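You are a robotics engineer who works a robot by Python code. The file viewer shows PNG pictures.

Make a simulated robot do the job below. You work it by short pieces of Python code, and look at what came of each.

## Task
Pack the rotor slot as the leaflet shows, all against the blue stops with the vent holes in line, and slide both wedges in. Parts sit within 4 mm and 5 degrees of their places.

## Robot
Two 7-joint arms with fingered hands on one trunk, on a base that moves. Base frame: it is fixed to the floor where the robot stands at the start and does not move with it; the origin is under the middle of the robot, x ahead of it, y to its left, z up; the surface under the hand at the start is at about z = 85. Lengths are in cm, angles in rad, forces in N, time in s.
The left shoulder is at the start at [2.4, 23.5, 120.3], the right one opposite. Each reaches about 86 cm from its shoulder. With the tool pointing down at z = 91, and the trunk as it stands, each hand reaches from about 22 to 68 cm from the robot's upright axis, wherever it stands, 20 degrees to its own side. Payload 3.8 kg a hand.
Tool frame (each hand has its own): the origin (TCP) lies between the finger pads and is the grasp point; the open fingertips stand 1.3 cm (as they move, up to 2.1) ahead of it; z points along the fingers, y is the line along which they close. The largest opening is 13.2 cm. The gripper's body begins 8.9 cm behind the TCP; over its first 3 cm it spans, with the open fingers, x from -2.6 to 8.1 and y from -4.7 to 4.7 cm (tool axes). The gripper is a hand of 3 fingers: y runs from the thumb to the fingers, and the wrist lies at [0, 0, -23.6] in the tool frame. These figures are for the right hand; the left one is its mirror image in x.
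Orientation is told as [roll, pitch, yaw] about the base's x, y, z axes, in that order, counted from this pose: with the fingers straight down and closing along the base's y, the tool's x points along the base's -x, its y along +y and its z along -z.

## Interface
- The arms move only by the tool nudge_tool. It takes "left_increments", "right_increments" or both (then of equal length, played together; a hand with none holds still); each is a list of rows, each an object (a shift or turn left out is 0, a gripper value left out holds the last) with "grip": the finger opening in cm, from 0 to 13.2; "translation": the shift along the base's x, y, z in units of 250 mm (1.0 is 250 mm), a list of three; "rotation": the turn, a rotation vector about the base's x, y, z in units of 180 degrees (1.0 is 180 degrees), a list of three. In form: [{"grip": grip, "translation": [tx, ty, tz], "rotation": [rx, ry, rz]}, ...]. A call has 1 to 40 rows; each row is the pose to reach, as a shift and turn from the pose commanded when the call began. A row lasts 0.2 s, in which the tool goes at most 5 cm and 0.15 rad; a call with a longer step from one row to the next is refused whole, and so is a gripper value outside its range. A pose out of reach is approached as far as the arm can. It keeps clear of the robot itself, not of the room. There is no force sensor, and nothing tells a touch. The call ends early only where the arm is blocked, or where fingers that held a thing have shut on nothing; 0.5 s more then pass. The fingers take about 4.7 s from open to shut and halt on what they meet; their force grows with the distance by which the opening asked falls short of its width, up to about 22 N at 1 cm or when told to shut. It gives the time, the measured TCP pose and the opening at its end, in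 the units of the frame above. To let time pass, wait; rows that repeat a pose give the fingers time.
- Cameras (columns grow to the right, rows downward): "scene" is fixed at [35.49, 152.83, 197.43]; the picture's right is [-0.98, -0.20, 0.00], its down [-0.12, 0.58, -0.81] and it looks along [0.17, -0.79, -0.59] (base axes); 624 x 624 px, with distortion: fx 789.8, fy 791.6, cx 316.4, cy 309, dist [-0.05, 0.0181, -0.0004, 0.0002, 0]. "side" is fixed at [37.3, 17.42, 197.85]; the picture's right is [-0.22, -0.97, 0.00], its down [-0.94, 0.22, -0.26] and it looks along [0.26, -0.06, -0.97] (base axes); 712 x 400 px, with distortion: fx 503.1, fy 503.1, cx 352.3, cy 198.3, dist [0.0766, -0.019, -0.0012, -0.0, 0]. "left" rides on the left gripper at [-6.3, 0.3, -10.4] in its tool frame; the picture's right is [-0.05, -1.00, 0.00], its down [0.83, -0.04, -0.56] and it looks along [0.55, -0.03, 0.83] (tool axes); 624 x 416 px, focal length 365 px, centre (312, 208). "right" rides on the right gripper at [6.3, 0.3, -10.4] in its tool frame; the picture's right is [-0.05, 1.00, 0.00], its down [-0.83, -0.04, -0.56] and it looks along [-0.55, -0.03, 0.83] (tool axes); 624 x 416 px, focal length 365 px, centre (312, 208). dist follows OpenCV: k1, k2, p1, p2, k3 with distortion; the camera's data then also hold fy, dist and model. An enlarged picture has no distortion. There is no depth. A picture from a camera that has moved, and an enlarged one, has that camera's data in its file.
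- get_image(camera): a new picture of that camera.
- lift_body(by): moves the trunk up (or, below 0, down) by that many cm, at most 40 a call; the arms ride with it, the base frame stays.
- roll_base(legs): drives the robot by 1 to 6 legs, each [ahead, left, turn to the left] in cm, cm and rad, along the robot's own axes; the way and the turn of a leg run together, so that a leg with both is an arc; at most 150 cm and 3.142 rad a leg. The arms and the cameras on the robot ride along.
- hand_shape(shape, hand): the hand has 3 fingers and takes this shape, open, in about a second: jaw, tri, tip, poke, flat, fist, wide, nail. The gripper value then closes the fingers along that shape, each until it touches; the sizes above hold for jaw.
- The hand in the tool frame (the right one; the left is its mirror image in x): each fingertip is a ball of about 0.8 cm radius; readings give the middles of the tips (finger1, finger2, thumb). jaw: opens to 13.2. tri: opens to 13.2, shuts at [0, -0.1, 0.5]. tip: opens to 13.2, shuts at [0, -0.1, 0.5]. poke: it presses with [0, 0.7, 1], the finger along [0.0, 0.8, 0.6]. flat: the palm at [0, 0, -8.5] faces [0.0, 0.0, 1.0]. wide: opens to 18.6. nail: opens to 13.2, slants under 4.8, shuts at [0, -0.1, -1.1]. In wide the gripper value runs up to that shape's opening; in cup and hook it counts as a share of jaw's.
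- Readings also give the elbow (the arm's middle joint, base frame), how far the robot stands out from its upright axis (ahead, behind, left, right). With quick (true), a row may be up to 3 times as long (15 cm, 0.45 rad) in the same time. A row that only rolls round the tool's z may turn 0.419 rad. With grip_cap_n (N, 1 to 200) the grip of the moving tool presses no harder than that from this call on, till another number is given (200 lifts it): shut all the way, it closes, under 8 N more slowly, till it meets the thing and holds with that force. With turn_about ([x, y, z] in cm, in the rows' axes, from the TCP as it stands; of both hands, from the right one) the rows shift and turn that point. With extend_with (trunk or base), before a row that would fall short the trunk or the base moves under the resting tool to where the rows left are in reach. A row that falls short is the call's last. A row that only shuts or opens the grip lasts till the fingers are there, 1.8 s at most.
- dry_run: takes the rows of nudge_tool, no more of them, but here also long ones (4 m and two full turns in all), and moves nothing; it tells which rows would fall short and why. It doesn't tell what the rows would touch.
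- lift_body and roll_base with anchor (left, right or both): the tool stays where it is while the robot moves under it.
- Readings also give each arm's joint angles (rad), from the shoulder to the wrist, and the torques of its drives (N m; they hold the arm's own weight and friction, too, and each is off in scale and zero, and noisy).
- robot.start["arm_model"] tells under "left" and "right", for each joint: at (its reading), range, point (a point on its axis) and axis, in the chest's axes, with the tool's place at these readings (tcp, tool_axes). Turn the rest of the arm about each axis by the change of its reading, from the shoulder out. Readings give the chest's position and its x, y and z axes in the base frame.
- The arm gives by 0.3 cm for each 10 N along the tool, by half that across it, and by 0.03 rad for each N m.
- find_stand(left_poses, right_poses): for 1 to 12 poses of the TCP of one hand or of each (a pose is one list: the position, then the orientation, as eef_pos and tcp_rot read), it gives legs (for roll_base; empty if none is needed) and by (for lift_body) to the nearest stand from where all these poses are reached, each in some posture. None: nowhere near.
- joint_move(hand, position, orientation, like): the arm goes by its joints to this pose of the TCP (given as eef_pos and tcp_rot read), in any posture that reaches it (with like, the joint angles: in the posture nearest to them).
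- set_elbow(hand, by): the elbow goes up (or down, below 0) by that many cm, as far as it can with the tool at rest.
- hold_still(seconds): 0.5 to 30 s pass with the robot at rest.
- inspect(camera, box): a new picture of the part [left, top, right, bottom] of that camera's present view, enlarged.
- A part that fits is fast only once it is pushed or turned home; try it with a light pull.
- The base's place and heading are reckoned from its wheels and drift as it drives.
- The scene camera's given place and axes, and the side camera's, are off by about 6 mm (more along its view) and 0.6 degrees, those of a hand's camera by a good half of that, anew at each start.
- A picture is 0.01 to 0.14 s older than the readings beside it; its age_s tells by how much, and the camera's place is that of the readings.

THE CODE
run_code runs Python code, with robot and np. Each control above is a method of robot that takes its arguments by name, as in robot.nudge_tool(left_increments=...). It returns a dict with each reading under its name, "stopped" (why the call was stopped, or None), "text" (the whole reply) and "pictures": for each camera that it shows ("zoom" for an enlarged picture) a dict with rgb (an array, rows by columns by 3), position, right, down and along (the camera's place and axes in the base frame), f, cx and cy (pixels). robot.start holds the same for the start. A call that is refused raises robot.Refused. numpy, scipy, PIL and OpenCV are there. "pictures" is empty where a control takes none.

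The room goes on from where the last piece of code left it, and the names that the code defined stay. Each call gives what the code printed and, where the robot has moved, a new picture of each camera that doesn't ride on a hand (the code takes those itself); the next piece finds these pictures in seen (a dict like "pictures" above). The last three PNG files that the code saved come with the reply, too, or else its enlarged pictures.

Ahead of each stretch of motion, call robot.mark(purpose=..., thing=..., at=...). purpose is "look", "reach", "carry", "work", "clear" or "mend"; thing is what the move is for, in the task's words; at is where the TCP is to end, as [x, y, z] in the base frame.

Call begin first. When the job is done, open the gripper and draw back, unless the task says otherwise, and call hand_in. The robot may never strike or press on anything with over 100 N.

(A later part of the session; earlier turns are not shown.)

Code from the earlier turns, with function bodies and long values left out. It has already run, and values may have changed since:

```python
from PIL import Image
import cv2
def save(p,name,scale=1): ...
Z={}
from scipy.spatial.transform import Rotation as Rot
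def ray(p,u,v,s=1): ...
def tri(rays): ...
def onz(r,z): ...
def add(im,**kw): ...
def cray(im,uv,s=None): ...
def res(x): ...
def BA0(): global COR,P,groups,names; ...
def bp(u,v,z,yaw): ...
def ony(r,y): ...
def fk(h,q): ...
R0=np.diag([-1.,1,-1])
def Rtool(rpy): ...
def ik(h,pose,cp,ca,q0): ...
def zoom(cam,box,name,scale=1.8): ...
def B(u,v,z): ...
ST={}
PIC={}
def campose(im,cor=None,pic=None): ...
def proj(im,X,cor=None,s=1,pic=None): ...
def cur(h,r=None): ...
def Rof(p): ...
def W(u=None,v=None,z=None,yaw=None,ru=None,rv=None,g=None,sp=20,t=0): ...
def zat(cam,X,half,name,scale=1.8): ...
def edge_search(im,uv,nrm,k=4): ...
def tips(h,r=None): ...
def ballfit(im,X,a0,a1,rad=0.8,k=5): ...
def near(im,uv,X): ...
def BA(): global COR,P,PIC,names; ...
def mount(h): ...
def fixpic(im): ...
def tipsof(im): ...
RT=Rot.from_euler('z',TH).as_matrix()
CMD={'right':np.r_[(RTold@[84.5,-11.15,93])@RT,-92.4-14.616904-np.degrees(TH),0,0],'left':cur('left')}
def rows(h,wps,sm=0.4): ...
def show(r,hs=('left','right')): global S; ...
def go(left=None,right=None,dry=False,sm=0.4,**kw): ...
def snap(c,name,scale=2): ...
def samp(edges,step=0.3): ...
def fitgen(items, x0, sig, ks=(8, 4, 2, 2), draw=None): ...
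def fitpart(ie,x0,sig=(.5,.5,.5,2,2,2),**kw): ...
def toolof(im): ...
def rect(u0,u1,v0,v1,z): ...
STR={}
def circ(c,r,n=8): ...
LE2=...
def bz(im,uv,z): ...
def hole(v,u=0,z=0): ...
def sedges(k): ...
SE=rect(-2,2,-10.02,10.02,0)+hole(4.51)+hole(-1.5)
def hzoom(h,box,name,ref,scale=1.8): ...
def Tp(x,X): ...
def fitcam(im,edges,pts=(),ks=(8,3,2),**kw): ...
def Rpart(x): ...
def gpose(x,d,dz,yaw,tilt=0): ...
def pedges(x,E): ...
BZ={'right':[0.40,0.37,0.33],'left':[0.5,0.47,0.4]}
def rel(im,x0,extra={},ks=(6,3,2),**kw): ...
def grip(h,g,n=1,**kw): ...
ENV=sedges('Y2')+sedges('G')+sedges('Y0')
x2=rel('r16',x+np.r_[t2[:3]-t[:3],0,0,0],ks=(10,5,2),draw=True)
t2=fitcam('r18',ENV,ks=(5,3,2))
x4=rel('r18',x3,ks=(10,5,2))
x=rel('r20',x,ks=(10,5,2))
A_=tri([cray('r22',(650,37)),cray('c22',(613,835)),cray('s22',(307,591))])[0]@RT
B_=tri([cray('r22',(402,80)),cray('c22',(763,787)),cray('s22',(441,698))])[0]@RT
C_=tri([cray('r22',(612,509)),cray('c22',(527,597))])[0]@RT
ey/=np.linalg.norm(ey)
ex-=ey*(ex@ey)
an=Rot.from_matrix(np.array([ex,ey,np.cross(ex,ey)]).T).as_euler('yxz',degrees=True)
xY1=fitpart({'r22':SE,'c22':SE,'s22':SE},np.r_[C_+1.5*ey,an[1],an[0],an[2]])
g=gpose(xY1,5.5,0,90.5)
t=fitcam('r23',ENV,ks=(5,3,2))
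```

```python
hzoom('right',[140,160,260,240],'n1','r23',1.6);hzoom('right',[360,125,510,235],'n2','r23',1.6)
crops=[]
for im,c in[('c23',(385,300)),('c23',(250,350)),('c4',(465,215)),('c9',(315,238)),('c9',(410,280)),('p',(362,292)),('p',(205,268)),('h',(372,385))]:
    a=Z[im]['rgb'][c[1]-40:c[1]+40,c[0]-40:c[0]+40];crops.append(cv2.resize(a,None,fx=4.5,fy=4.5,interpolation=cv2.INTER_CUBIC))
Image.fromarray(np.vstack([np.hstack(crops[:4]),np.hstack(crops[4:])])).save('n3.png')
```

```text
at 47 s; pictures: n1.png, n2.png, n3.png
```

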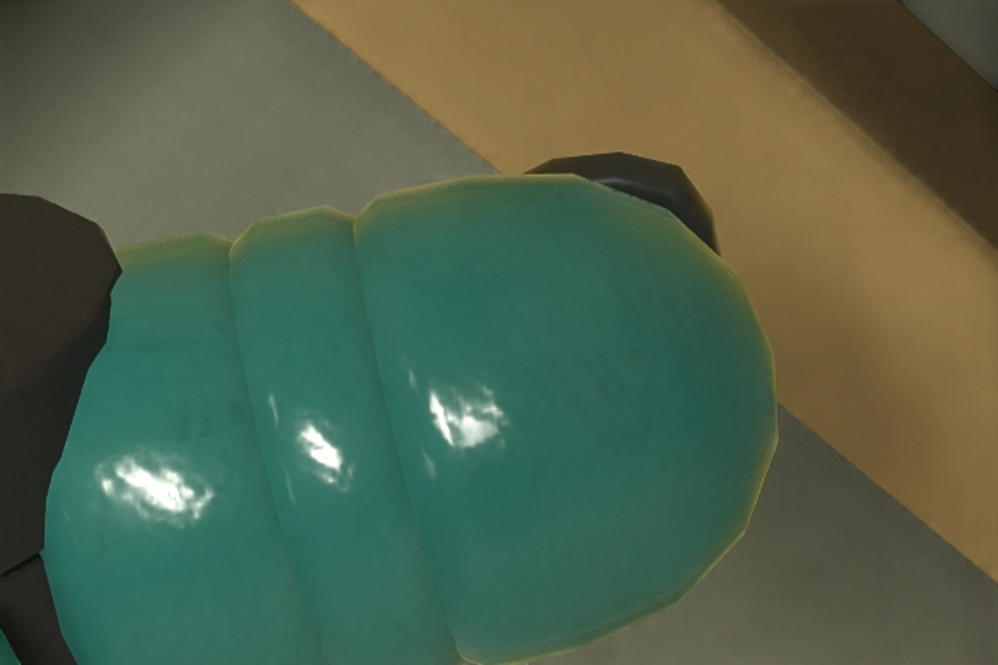

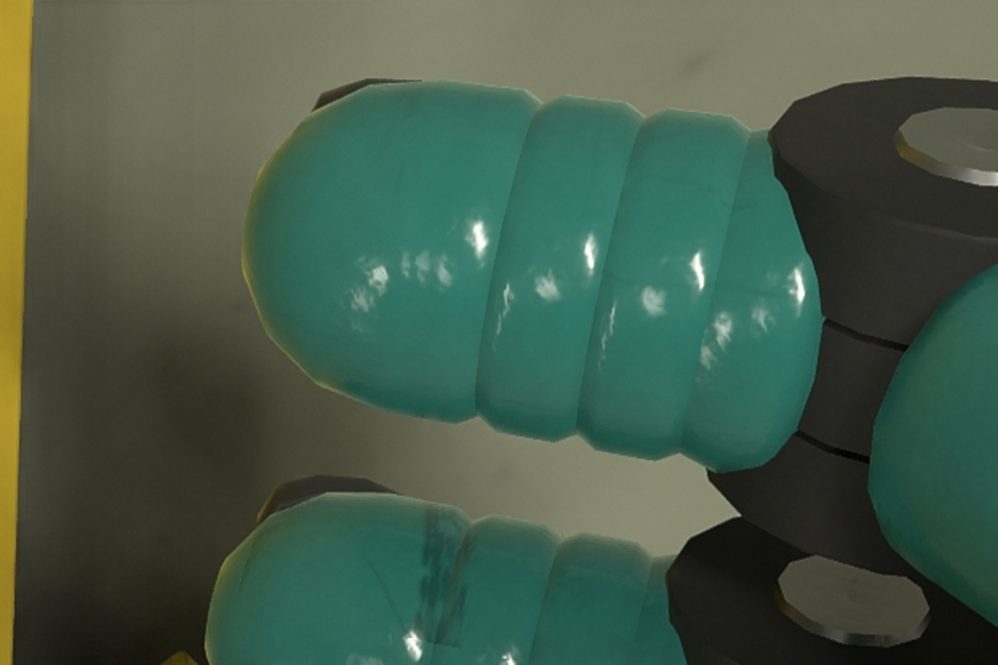

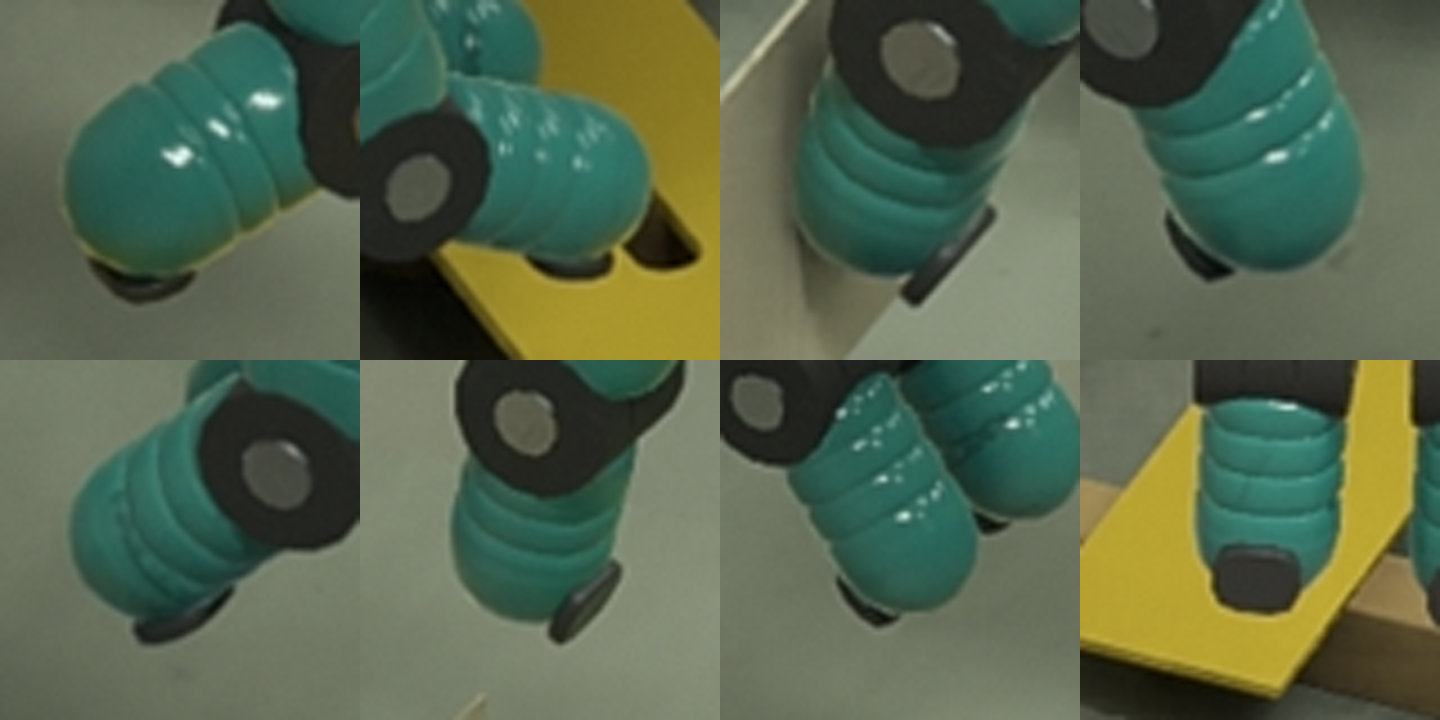

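```python
crops=[cv2.resize(Z[im]['rgb'][105:255,190:440],None,fx=3,fy=3,interpolation=cv2.INTER_CUBIC) for im in['r8','r15','r19','r20']]
Image.fromarray(np.vstack([np.hstack(crops[:2]),np.hstack(crops[2:])])).save('n3.png')
PIC['r3']=np.zeros(6)
for im,x0 in[('r3',[85,-4.7,85.02,0,0,-2.45]),('r4',[65.42,25.58,95.2,-2.42,.45,-.29]),('r5',[65.54,25.48,92.45,-.92,.18,0])]:
    x=fitpart({im:LE2['r5']},x0);tt=toolof(im)
    print(im,(tt[:3]+Rof(tt)@[0,0,-.45]-x[:3])@Rpart(x),np.degrees(Rot.from_matrix(Rpart(x).T@Rof(tt)).as_euler('zxy')))
zat('side',(64,-3,87),66,'s23',0)
A_=tri([cray('r23',(722,35)),cray('c23',(695,1051))])[0]@RT
B_=tri([cray('r23',(491,44)),cray('c23',(881,1000))])[0]@RT
C_=bz('r23',(622,452),86.85)
ex=(B_-A_)/np.linalg.norm(B_-A_);ey=C_-(A_+B_)/2;ey/=np.linalg.norm(ey);ex-=ey*(ex@ey)
an=Rot.from_matrix(np.array([ex,ey,np.cross(ex,ey)]).T).as_euler('yxz',degrees=True)
xY1=fitpart({'r23':SE,'c23':SE,'s23':SE},np.r_[C_+1.5*ey,an[1],an[0],an[2]]);print(xY1,A_,B_)
```

```text
fit [('r3', 82, 0.18, 0.82)] sd [0.03 0.02 0.04 0.43 0.45 0.12]
r3 [-0.06 -6.68  2.17] [-89.9   -0.75   0.14]
 fit [('r4', 83, 0.15, 0.95)] sd [0.03 0.02 0.04 0.42 0.35 0.12]
r4 [-0.06 -6.62  2.32] [-89.75   1.99  -0.83]
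 fit [('r5', 84, 0.15, 0.94)] sd [0.03 0.02 0.04 0.42 0.36 0.12]
r5 [-0.06 -6.63  2.32] [-89.54   1.69  -0.83]
 fit [('r23', 190, 0.12, 1.0), ('c23', 129, 0.11, 0.91), ('s23', 81, 0.52, 0.8)] sd [0.01 0.01 0.01 0.06 0.25 0.04]
[  65.06   -3.6    87.      3.84   -0.51 -129.72] [58.68  4.33 86.29] [56.13  1.25 86.32]
at 47 s; pictures: n3.png
```

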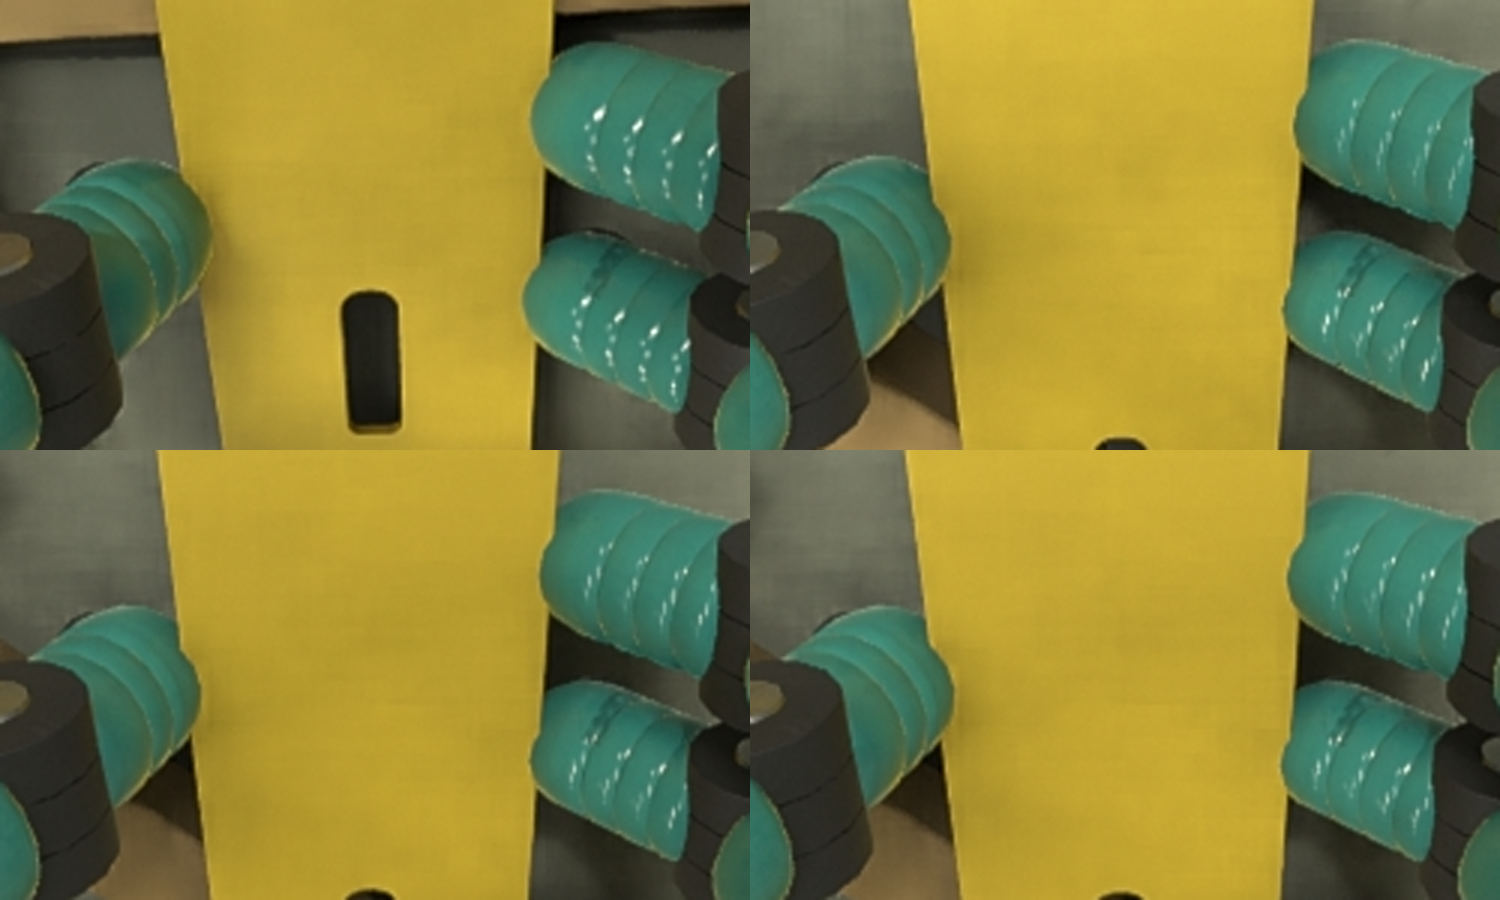

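```python
def bv(im,uv,v): o,d=cray(im,uv);o=o@RT;d=d@RT;return o+d*(v-o[1])/d[1]
print([bv('l4',q,57.9) for q in[(694,563),(722,563),(700,587),(500,577)]])
print('thick',bv('g',(177,662),73.65),bv('g',(740,879),73.68),bv('g',(545,804),73.65),bv('i',(976,606),-.47),bv('c9',(528.5,216.5),-.47),bv('c9',(529,212.5),-.47))
```

```text
[array([71.52, 57.9 , 85.5 ]), array([72.47, 57.9 , 85.45]), array([71.64, 57.9 , 86.57]), array([65.18, 57.9 , 86.49])]
thick [66.54 73.65 86.58] [45.58 73.68 86.52] [52.61 73.65 86.5 ] [73.62 -0.47 86.59] [66.6  -0.47 86.58] [66.58 -0.47 86.79]
at 47 s; pictures: none, as the robot has not moved
```

```python
CMD['left'][:3]=toolof('l4')[:3]
robot.mark(purpose='reach',thing='first copper bar',at=B(68.57,67.25,87.38))
r=go(left=[W(68.57,67.25,89.5,sp=10),W(z=87.38,sp=6)],sm=0.3)
xC0=np.r_[STR['C0'],0,0,180.]
ENVL=sedges('C1')+sedges('C2')
snap('left','l24',0);t=fitcam('l24',ENVL+sedges('C0'),ks=(5,3,2));x=rel('l24',xC0,draw=True)
```

```text
t 48.9 stopped None
left cmd [68.57 67.25 87.38 90.    0.    0.  ] err [-0.12 -0.35 -0.03 -0.11  0.06 -0.06] w 5.4 el [ 42.78  78.33 121.76] 
   q [ 1.31  1.44 -1.46  1.69 -1.5   1.19  0.52] tq [10.92, 7.31, 5.43, -0.05, 0.02, 0.01, 0.04] tips [[-1.17, 3.54, 0.58], [1.23, 3.49, 0.45], [-0.02, -3.62, 0.45]]
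 fit [('l24', 262, 0.16, 0.97)] sd [0.02 0.03 0.02 0.07 0.11 0.03]
l24 pic [ 0.07  0.15 -0.01  0.15  0.17  0.11] tool [68.51 67.19 87.31 89.99  0.14  0.14] -cmd [-0.06 -0.06 -0.07 -0.01  0.14  0.14]
 fit [('l24', 170, 0.15, 0.99)] sd [0.01 0.02 0.02 0.1  0.7  0.04]
part [ 68.58  63.66  87.28  -0.09   0.11 180.  ] balls in part frame [ 3.6  -4.7  -0.45] [ 3.55 -2.3  -0.42] [-3.56 -3.55 -0.38] rel rot [-90.02  -0.05  -0.25]
at 49 s; pictures: scene, side, ov_l24.png
```

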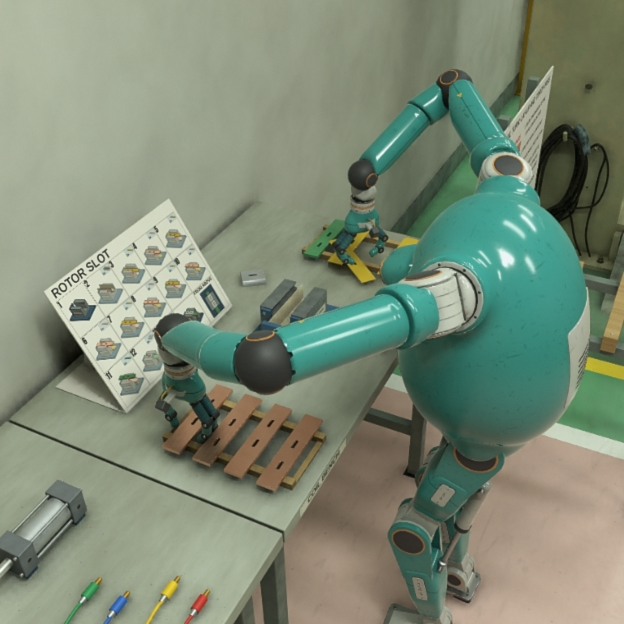

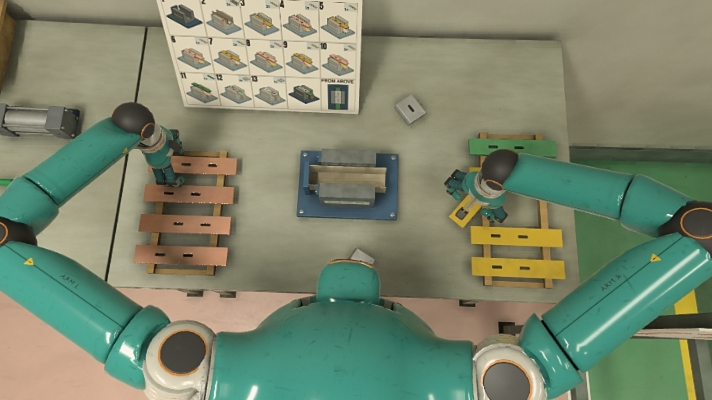

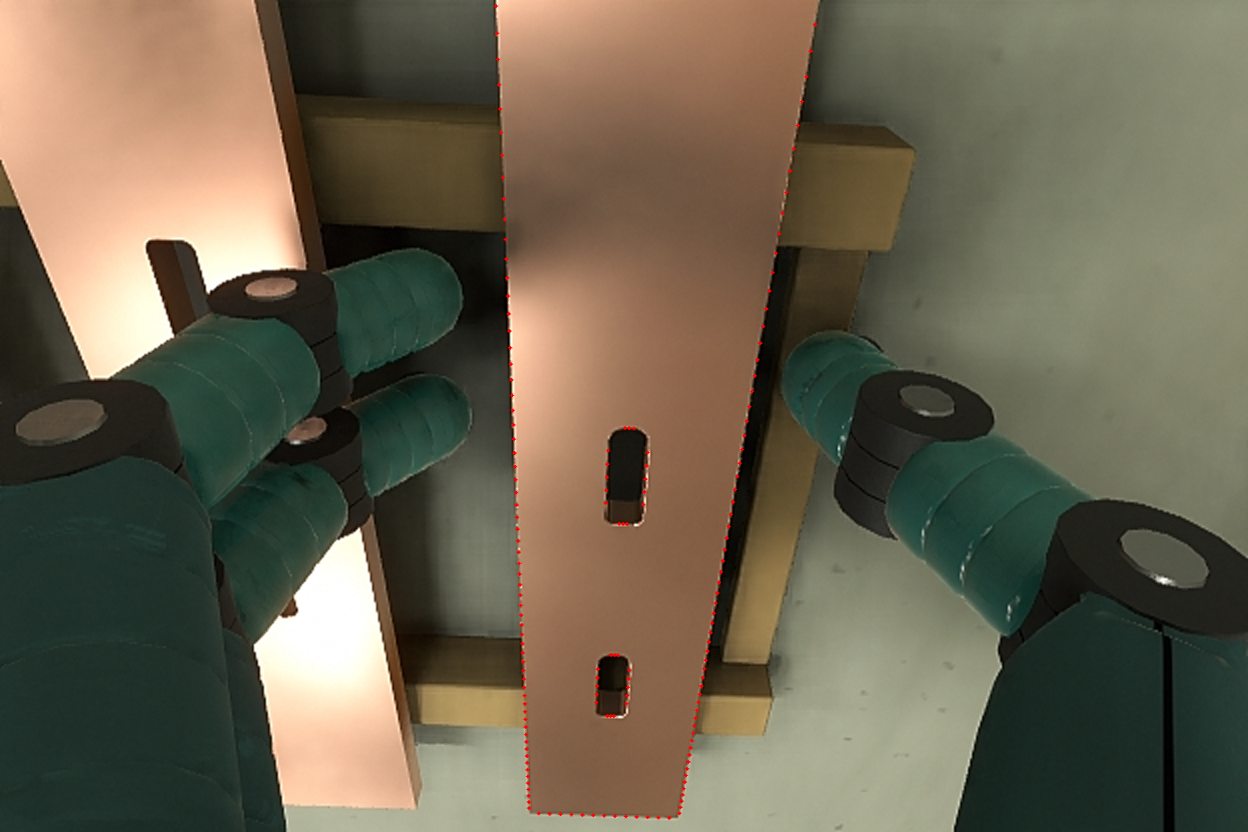

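```python
r=grip('left',2.0,grip_cap_n=200)
snap('left','l25',0);t=fitcam('l25',ENVL,ks=(5,3,2));x=rel('l25',xC0,draw=True)
robot.mark(purpose='carry',thing='first copper bar',at=B(68.57,67.25,88.1))
r=go(left=[W(z=88.08,sp=2)],sm=0.25)
snap('left','l26',0);t2=fitcam('l26',ENVL,ks=(5,3,2));x2=rel('l26',x+np.r_[t2[:3]-t[:3],-1,0,0],ks=(10,5,2),draw=True)
print('over front rail',Tp(x2,np.array([0,7.25,-.7]))@RT)
```

```text
t 50.0 stopped None
left cmd [68.57 67.25 87.38 90.    0.    0.  ] err [-0.08 -0.36 -0.06 -0.11 -0.06 -0.06] w 3.63 el [ 43.18  78.04 121.47] 
   q [ 1.31  1.44 -1.46  1.69 -1.5   1.19  0.52] tq [11.03, 7.95, 5.63, 0.43, 0.06, 0.1, 0.05] tips [[-1.24, 2.61, 0.51], [1.16, 2.63, 0.47], [0.02, -2.6, 0.36]]
 fit [('l25', 90, 0.16, 0.87)] sd [0.04 0.11 0.07 0.16 0.26 0.1 ]
l25 pic [0.06 0.07 0.05 0.39 0.07 0.04] tool [68.57 67.14 87.32 89.94  0.34  0.13] -cmd [-0.   -0.11 -0.06 -0.06  0.34  0.13]
 fit [('l25', 165, 0.13, 0.97)] sd [0.01 0.02 0.02 0.1  0.7  0.04]
part [ 68.5   63.62  87.3   -0.3    0.09 180.47] balls in part frame [ 2.5  -4.78 -0.48] [ 2.54 -2.38 -0.45] [-2.7  -3.47 -0.4 ] rel rot [-90.53  -0.04  -0.21]
t 51.2 stopped None
left cmd [68.57 67.25 88.08 90.    0.    0.  ] err [ 0.16 -0.08  0.01 -0.11  0.06 -0.06] w 3.61 el [ 42.95  78.4  122.06] 
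   q [ 1.32  1.45 -1.45  1.7  -1.49  1.21  0.52] tq [12.48, 8.18, 6.45, 0.04, -0.09, -0.01, 0.1] tips [[-1.24, 2.61, 0.51], [1.16, 2.63, 0.47], [0.02, -2.6, 0.36]]
 fit [('l26', 99, 0.13, 0.89)] sd [0.04 0.06 0.07 0.12 0.25 0.08]
l26 pic [-0.04  0.01 -0.03  0.35  0.03 -0.  ] tool [68.61 67.23 88.1  89.93  0.39  0.11] -cmd [ 0.04 -0.02  0.02 -0.07  0.39  0.11]
 fit [('l26', 167, 0.14, 0.96)] sd [0.01 0.03 0.02 0.1  0.72 0.04]
part [ 68.53  63.7   87.82  -4.26   0.23 180.19] balls in part frame [ 2.52 -4.76 -0.55] [ 2.55 -2.37 -0.36] [-2.68 -3.48 -0.4 ] rel rot [-90.27   3.87  -0.34]
over front rail [68.56 56.52 86.59]
at 51 s; pictures: scene, side, ov_l25.png, ov_l26.png
```

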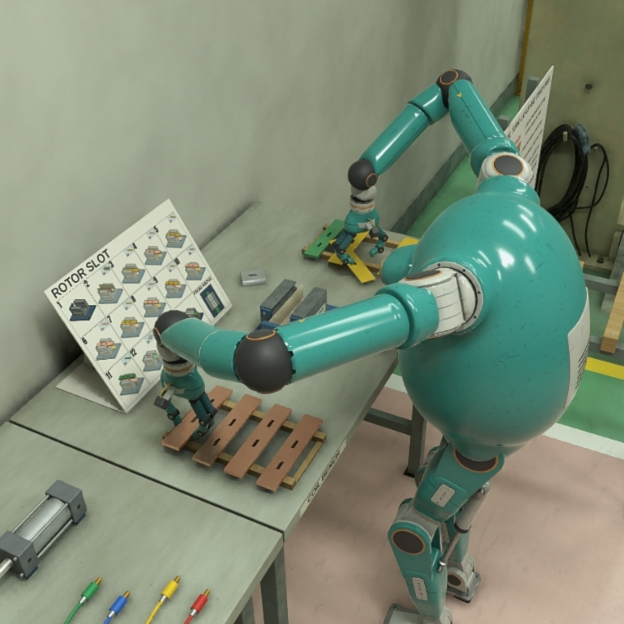

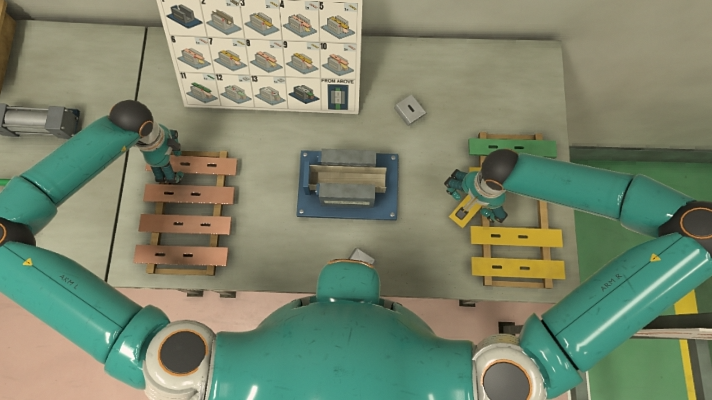

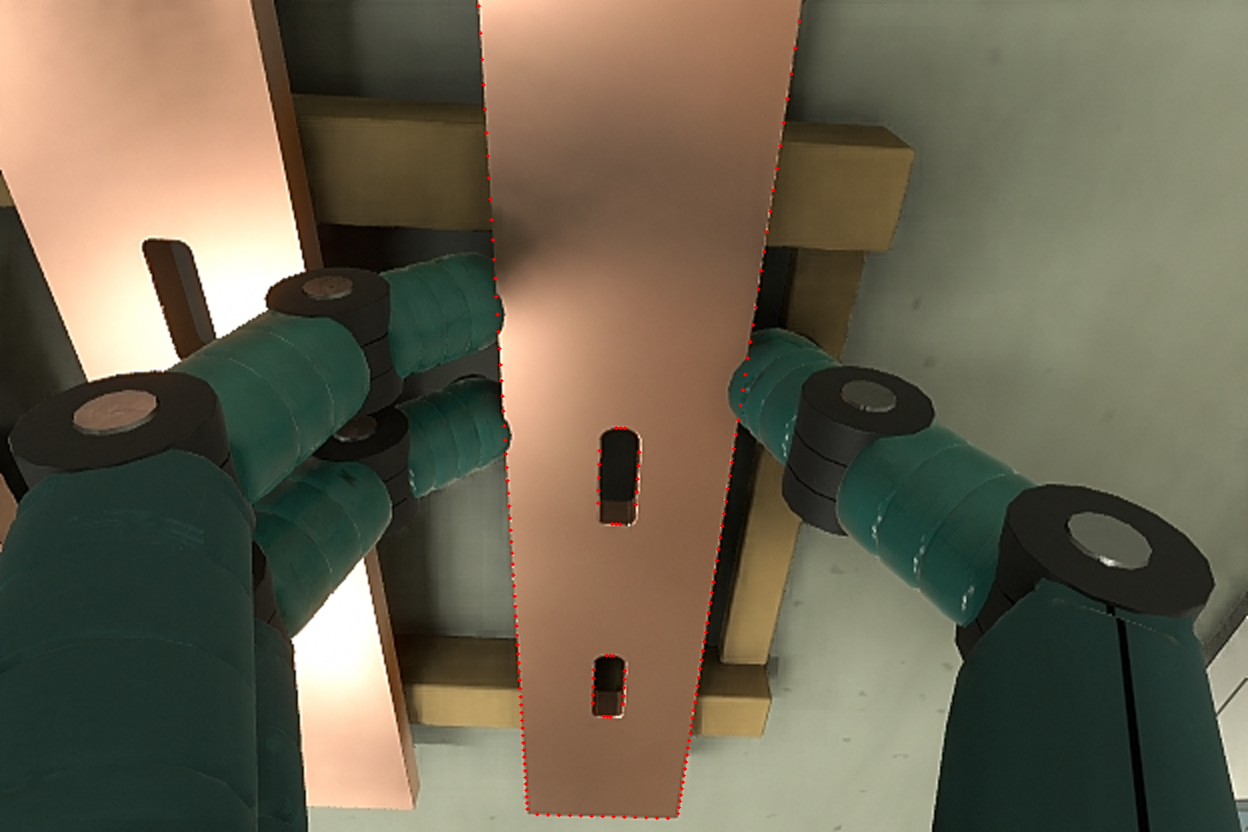

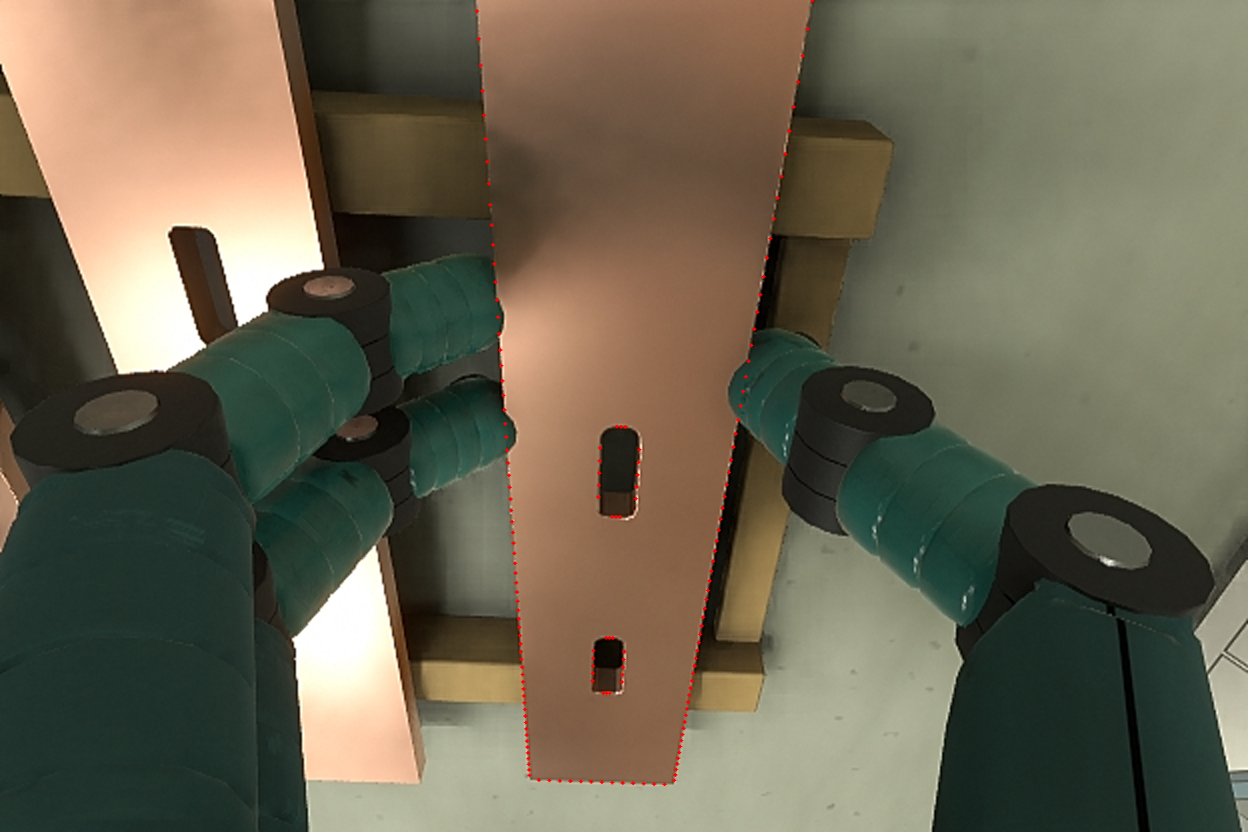

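```python
r=go(left=[W(z=88.68,t=0.15)],sm=0.04)
snap('left','l27',0);t3=fitcam('l27',ENVL,ks=(5,3,2));x3=rel('l27',x2+np.r_[t3[:3]-t2[:3],-1.5,0,0],ks=(10,5,2))
print('over front rail',Tp(x3,np.array([0,7.25,-.7]))@RT,Z['l27']['age_s'])
```

```text
t 51.9 stopped None
left cmd [68.57 67.25 88.68 90.    0.    0.  ] err [-0.04 -0.27 -0.02  0.01  0.11  0.  ] w 3.61 el [ 42.93  78.15 122.38] 
   q [ 1.33  1.46 -1.45  1.7  -1.49  1.22  0.52] tq [12.26, 8.05, 6.58, 0.19, 0.04, 0.03, 0.01] tips [[-1.24, 2.61, 0.51], [1.23, 2.46, 0.4], [0.02, -2.6, 0.36]]
 fit [('l27', 101, 0.14, 0.87)] sd [0.05 0.11 0.07 0.16 0.25 0.09]
l27 pic [ 0.07  0.09 -0.04  0.33 -0.   -0.03] tool [68.55 67.22 88.6  89.95  0.41  0.07] -cmd [-0.02 -0.03 -0.08 -0.05  0.41  0.07]
 fit [('l27', 162, 0.14, 0.98)] sd [0.01 0.03 0.02 0.1  0.75 0.04]
part [ 68.49  63.69  88.16  -6.66   0.39 180.42] balls in part frame [ 2.52 -4.76 -0.58] [ 2.39 -2.3  -0.28] [-2.68 -3.47 -0.38] rel rot [-90.48   6.26  -0.45]
over front rail [68.55 56.57 86.62] 0.041
at 52 s; pictures: scene, side
```

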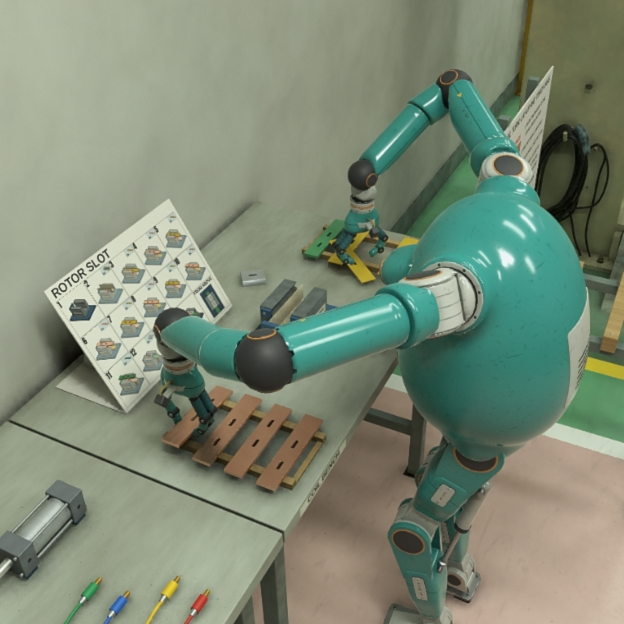

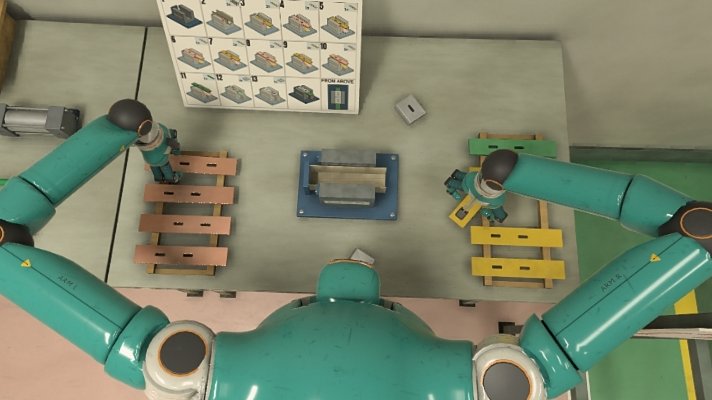

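```python
robot.mark(purpose='mend',thing='first copper bar',at=B(68.57,67.25,87.38))
r=go(left=[W(z=87.36,sp=4)],sm=0.2)
r=grip('left',5.2)
robot.mark(purpose='reach',thing='first copper bar',at=B(61.56,63.65,89.8))
r=go(left=[W(z=90,sp=10),W(61.56,63.65,90,sp=12)],sm=0.3)
snap('left','l28',0);t=fitcam('l28',ENVL,ks=(6,3,2));xC0=fitpart({'l28':SE},xC0);print(xC0)
tt=toolof('r23');Rt=Rof(tt)@R0
def intool(X): return (X@RT-tt[:3])@Rt
def onx(im,uv,x):
    o,d=cray(im,uv);o=intool(o);d=(d@RT)@Rt;return o+d*(x-o[0])/d[0]
T23=(tt[:3]+np.array(ST['r23']['right_fingertips'])@Rt.T)@RT.T
a=tri([cray('n1',ballfit('n1',near('n1',(530,420),T23[2]),-60,70,rad=.88,k=10)),cray('c23',ballfit('c23',near('c23',(838,660),T23[2]),130,250,rad=.88))]);print('thumb',intool(a[0]),a[1])
a=tri([cray('n2',ballfit('n2',near('n2',(410,250),T23[0]),100,230,rad=.76,k=10)),cray('c23',ballfit('c23',near('c23',(562,768),T23[0]),-80,30,rad=.76))]);print('f1',intool(a[0]),a[1])
a=tri([cray('n1',(690,178)),cray('c23',(373.5*2.2,326.5*2.2))]);print('thumb nail corner',intool(a[0]),a[1])
a=tri([cray('n2',(325,92)),cray('c23',(265.3*2.2,370.5*2.2))]);print('f1 nail corner',intool(a[0]),a[1])
print([onx('n1',q,x) for q,x in[((560,159),.58),((620,152),.58),((680,166),.53),((713,218),.35)]])
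print([onx('n2',q,x) for q,x in[((365,478),-.65),((320,475),-.65),((275,487),-.7),((257,520),-.85)]])
```

```text
t 52.8 stopped None
left cmd [68.57 67.25 87.36 90.    0.    0.  ] err [ 0.05  0.06  0.13 -0.11 -0.11 -0.06] w 3.61 el [ 42.6   78.11 121.57] 
   q [ 1.31  1.44 -1.45  1.69 -1.49  1.2   0.52] tq [11.52, 8.14, 6.51, 0.56, 0.0, -0.13, 0.03] tips [[-1.24, 2.61, 0.51], [1.23, 2.46, 0.4], [0.02, -2.6, 0.36]]
t 54.0 stopped None
left cmd [68.57 67.25 87.36 90.    0.    0.  ] err [ 0.06  0.05  0.13 -0.11 -0.11 -0.06] w 5.11 el [ 43.13  78.41 121.62] 
   q [ 1.31  1.44 -1.45  1.69 -1.5   1.2   0.52] tq [10.81, 8.19, 5.47, 0.45, -0.08, -0.04, 0.05] tips [[-1.28, 3.25, 0.44], [1.16, 3.32, 0.5], [-0.01, -3.52, 0.35]]
t 55.9 stopped None
left cmd [61.56 63.65 90.   90.    0.    0.  ] err [-0.07 -0.26  0.02 -0.11 -0.   -0.06] w 5.16 el [ 38.64  79.93 124.09] 
   q [ 1.31  1.59 -1.43  2.05 -1.55  1.21  0.74] tq [9.06, 6.45, 5.36, 0.54, 0.02, 0.01, 0.01] tips [[-1.28, 3.25, 0.44], [1.12, 3.38, 0.47], [-0.01, -3.52, 0.35]]
 fit [('l28', 235, 0.16, 0.9)] sd [0.03 0.03 0.02 0.1  0.14 0.05]
l28 pic [ 0.03  0.18 -0.13  0.19  0.35  0.14] tool [61.5  63.57 89.92 90.04  0.06  0.31] -cmd [-0.06 -0.08 -0.08  0.04  0.06  0.31]
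 fit [('l28', 114, 0.15, 0.9)] sd [0.04 0.03 0.07 0.3  0.6  0.18]
[ 68.41  63.84  87.26  -0.06  -0.2  180.41]
n1 [ 0.02 -0.04  0.87] 29 0.65
c23 [0.01 0.03 0.92] 30 0.22
thumb [-0.01 -3.24 -1.16] [np.float64(0.05770161964457605), np.float64(0.05770161964456803)]
n2 [-0.01 -0.03  0.76] 29 0.66
c23 [-0.04  0.07  0.83] 30 0.16
f1 [ 1.07  3.27 -1.07] [np.float64(0.014521760108788506), np.float64(0.014521760108805916)]
thumb nail corner [ 0.4  -2.74 -0.24] [np.float64(0.014482870340742467), np.float64(0.014482870340748372)]
f1 nail corner [ 1.54  3.   -0.29] [np.float64(0.0019669166102445836), np.float64(0.0019669166102311304)]
[array([ 0.58, -3.16, -0.38]), array([ 0.58, -2.94, -0.35]), array([ 0.53, -2.71, -0.39]), array([ 0.35, -2.6 , -0.48])]
[array([-0.65,  3.38, -0.44]), array([-0.65,  3.15, -0.4 ]), array([-0.7 ,  2.91, -0.42]), array([-0.85,  2.8 , -0.51])]
at 56 s; pictures: scene, side
```

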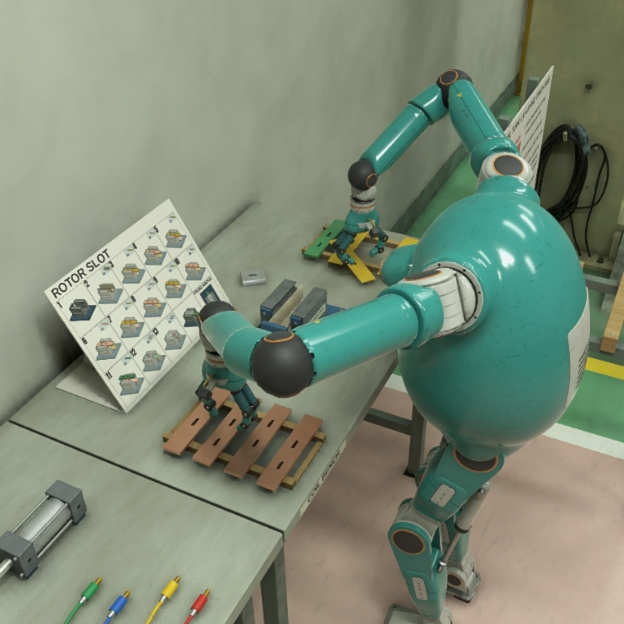

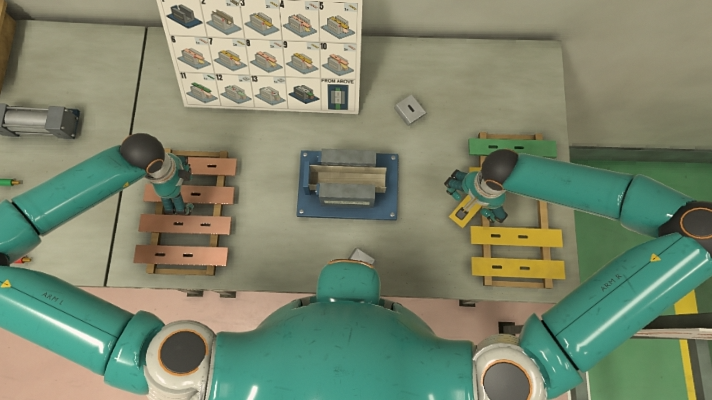

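```python
CMD['left'][:3]=toolof('l28')[:3]
CMD['right'][:3]=toolof('r23')[:3]
g=gpose(xY1,6.45,-0.68,90.0);print(g)
robot.mark(purpose='mend',thing='first yellow strip',at=B(*g[:3]))
r=go(right=[W(g[0],g[1],87.6,*g[3:],sp=8),W(z=g[2],sp=4)],sm=0.25)
BZ['right']=[-.4,-.4,-.38]   # top faces of the nails
snap('right','r29');t=fitcam('r29',ENV,ks=(5,3,2));x=rel('r29',xY1)
```

```text
[ 60.15   0.48  85.89 -39.67  -2.84  -2.63]
t 57.2 stopped None
right cmd [ 60.15   0.48  85.89 -39.67  -2.84  -2.63] err [-0.12 -0.27  0.12 -0.28  0.19 -0.  ] w 4.9 el [ 48.44 -19.84 127.61] 
   q [ 1.78  1.26 -2.05  2.19  1.4  -0.96  0.41] tq [12.21, 2.97, 4.5, 0.7, -0.02, 0.06, 0.22] tips [[1.24, 3.18, -1.1], [-1.21, 3.18, -1.18], [0.03, -3.27, -1.2]]
 fit [('r29', 133, 0.16, 0.92)] sd [0.03 0.02 0.03 0.11 0.08 0.07]
r29 pic [-0.08  0.05 -0.   -0.04 -0.12  0.23] tool [ 60.08   0.27  85.92 -39.66  -2.66  -2.85] -cmd [-0.06 -0.21  0.03  0.01  0.18 -0.22]
 fit [('r29', 156, 0.12, 0.97)] sd [0.01 0.01 0.01 0.14 1.16 0.05]
part [  65.07   -3.59   87.      3.75   -0.64 -129.78] balls in part frame [-2.96 -7.6  -0.24] [-2.97 -5.15 -0.24] [ 3.49 -6.39 -0.31] rel rot [90.06  0.14  0.41]
at 57 s; pictures: scene, side, r29.png
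```

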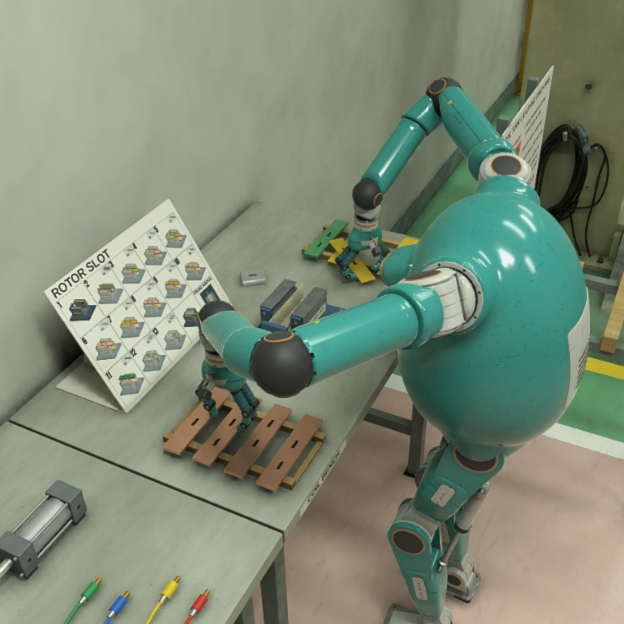

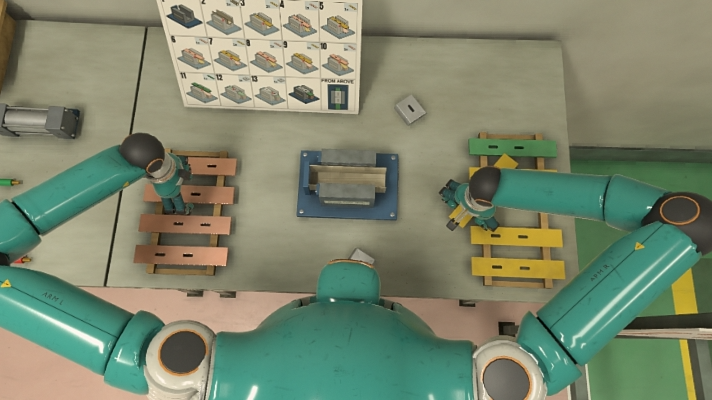

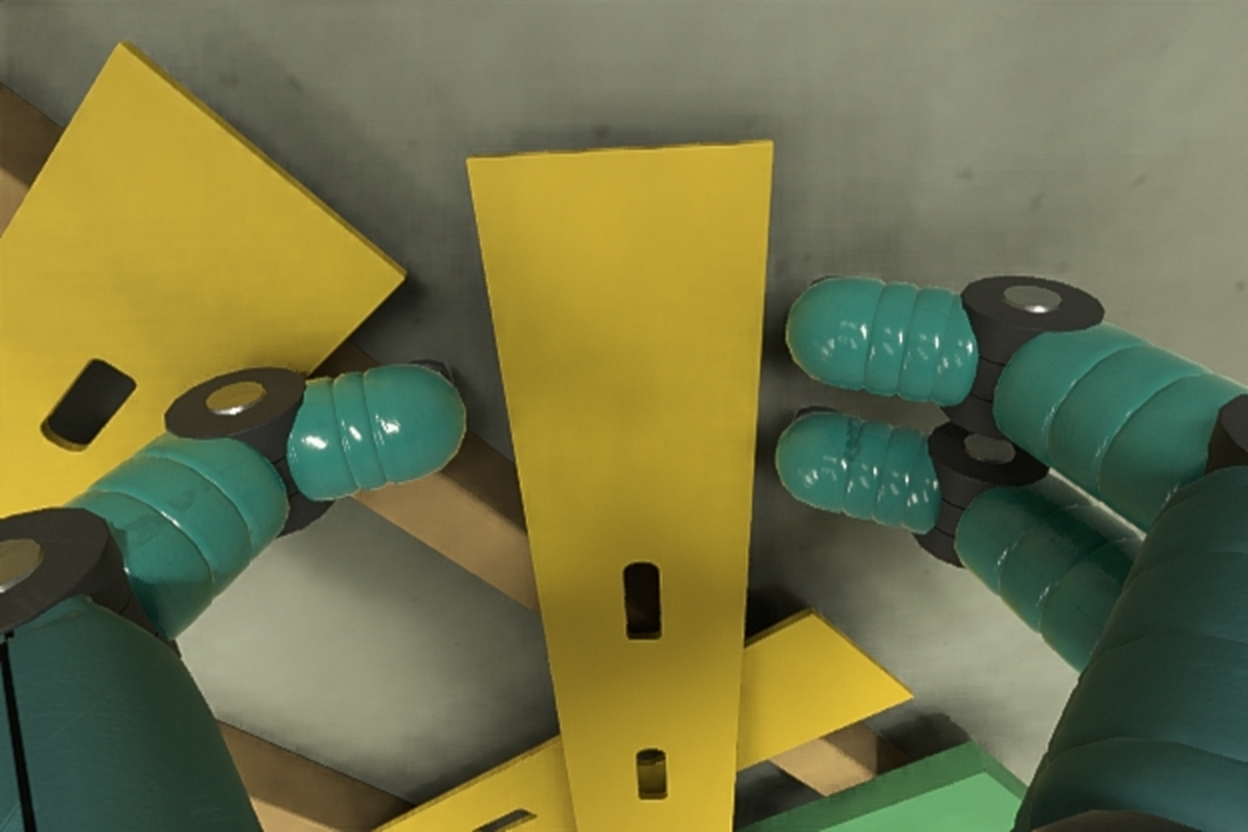

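```python
r=go(right=[W(g[0]+0.1,g[1]+0.2,g[2]-0.03,t=0.15)],sm=0.04)
r=grip('right',2.0,grip_cap_n=8)
snap('right','r30');t=fitcam('r30',ENV,ks=(5,3,2));x=rel('r30',x,ks=(12,6,3,2))
hzoom('right',[190,120,445,290],'r30z','r30',2)
```

```text
t 57.6 stopped None
right cmd [ 60.25   0.68  85.86 -39.67  -2.84  -2.63] err [-0.12 -0.24  0.17 -0.28  0.19 -0.  ] w 4.9 el [ 48.89 -19.64 127.57] 
   q [ 1.78  1.26 -2.05  2.19  1.4  -0.96  0.41] tq [12.74, 3.43, 4.11, 0.81, 0.03, -0.04, 0.29] tips [[1.24, 3.18, -1.1], [-1.21, 3.18, -1.18], [0.03, -3.27, -1.2]]
t 58.7 stopped None
right cmd [ 60.25   0.68  85.86 -39.67  -2.84  -2.63] err [-0.07 -0.06  0.07 -0.27  0.27 -0.08] w 3.28 el [ 48.89 -19.64 127.57] 
   q [ 1.78  1.25 -2.05  2.19  1.4  -0.96  0.42] tq [12.68, 3.27, 4.44, 0.81, -0.06, 0.03, 0.21] tips [[1.23, 2.21, -1.25], [-1.26, 2.58, -1.11], [0.04, -2.39, -1.13]]
 fit [('r30', 134, 0.22, 0.9)] sd [0.03 0.02 0.03 0.11 0.08 0.07]
r30 pic [-0.1  -0.02 -0.08 -0.19 -0.11  0.25] tool [ 60.19   0.54  85.79 -39.64  -2.74  -2.91] -cmd [-0.06 -0.14 -0.07  0.03  0.1  -0.28]
 fit [('r30', 141, 0.15, 0.96)] sd [0.01 0.01 0.01 0.16 1.32 0.05]
part [  65.18   -3.42   87.07    7.03   -1.4  -130.67] balls in part frame [-1.94 -7.72  0.02] [-2.36 -5.24 -0.11] [ 2.63 -6.45 -0.17] rel rot [90.97 -3.04  1.22]
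at 59 s; pictures: scene, side, r30.png, r30z.png
```

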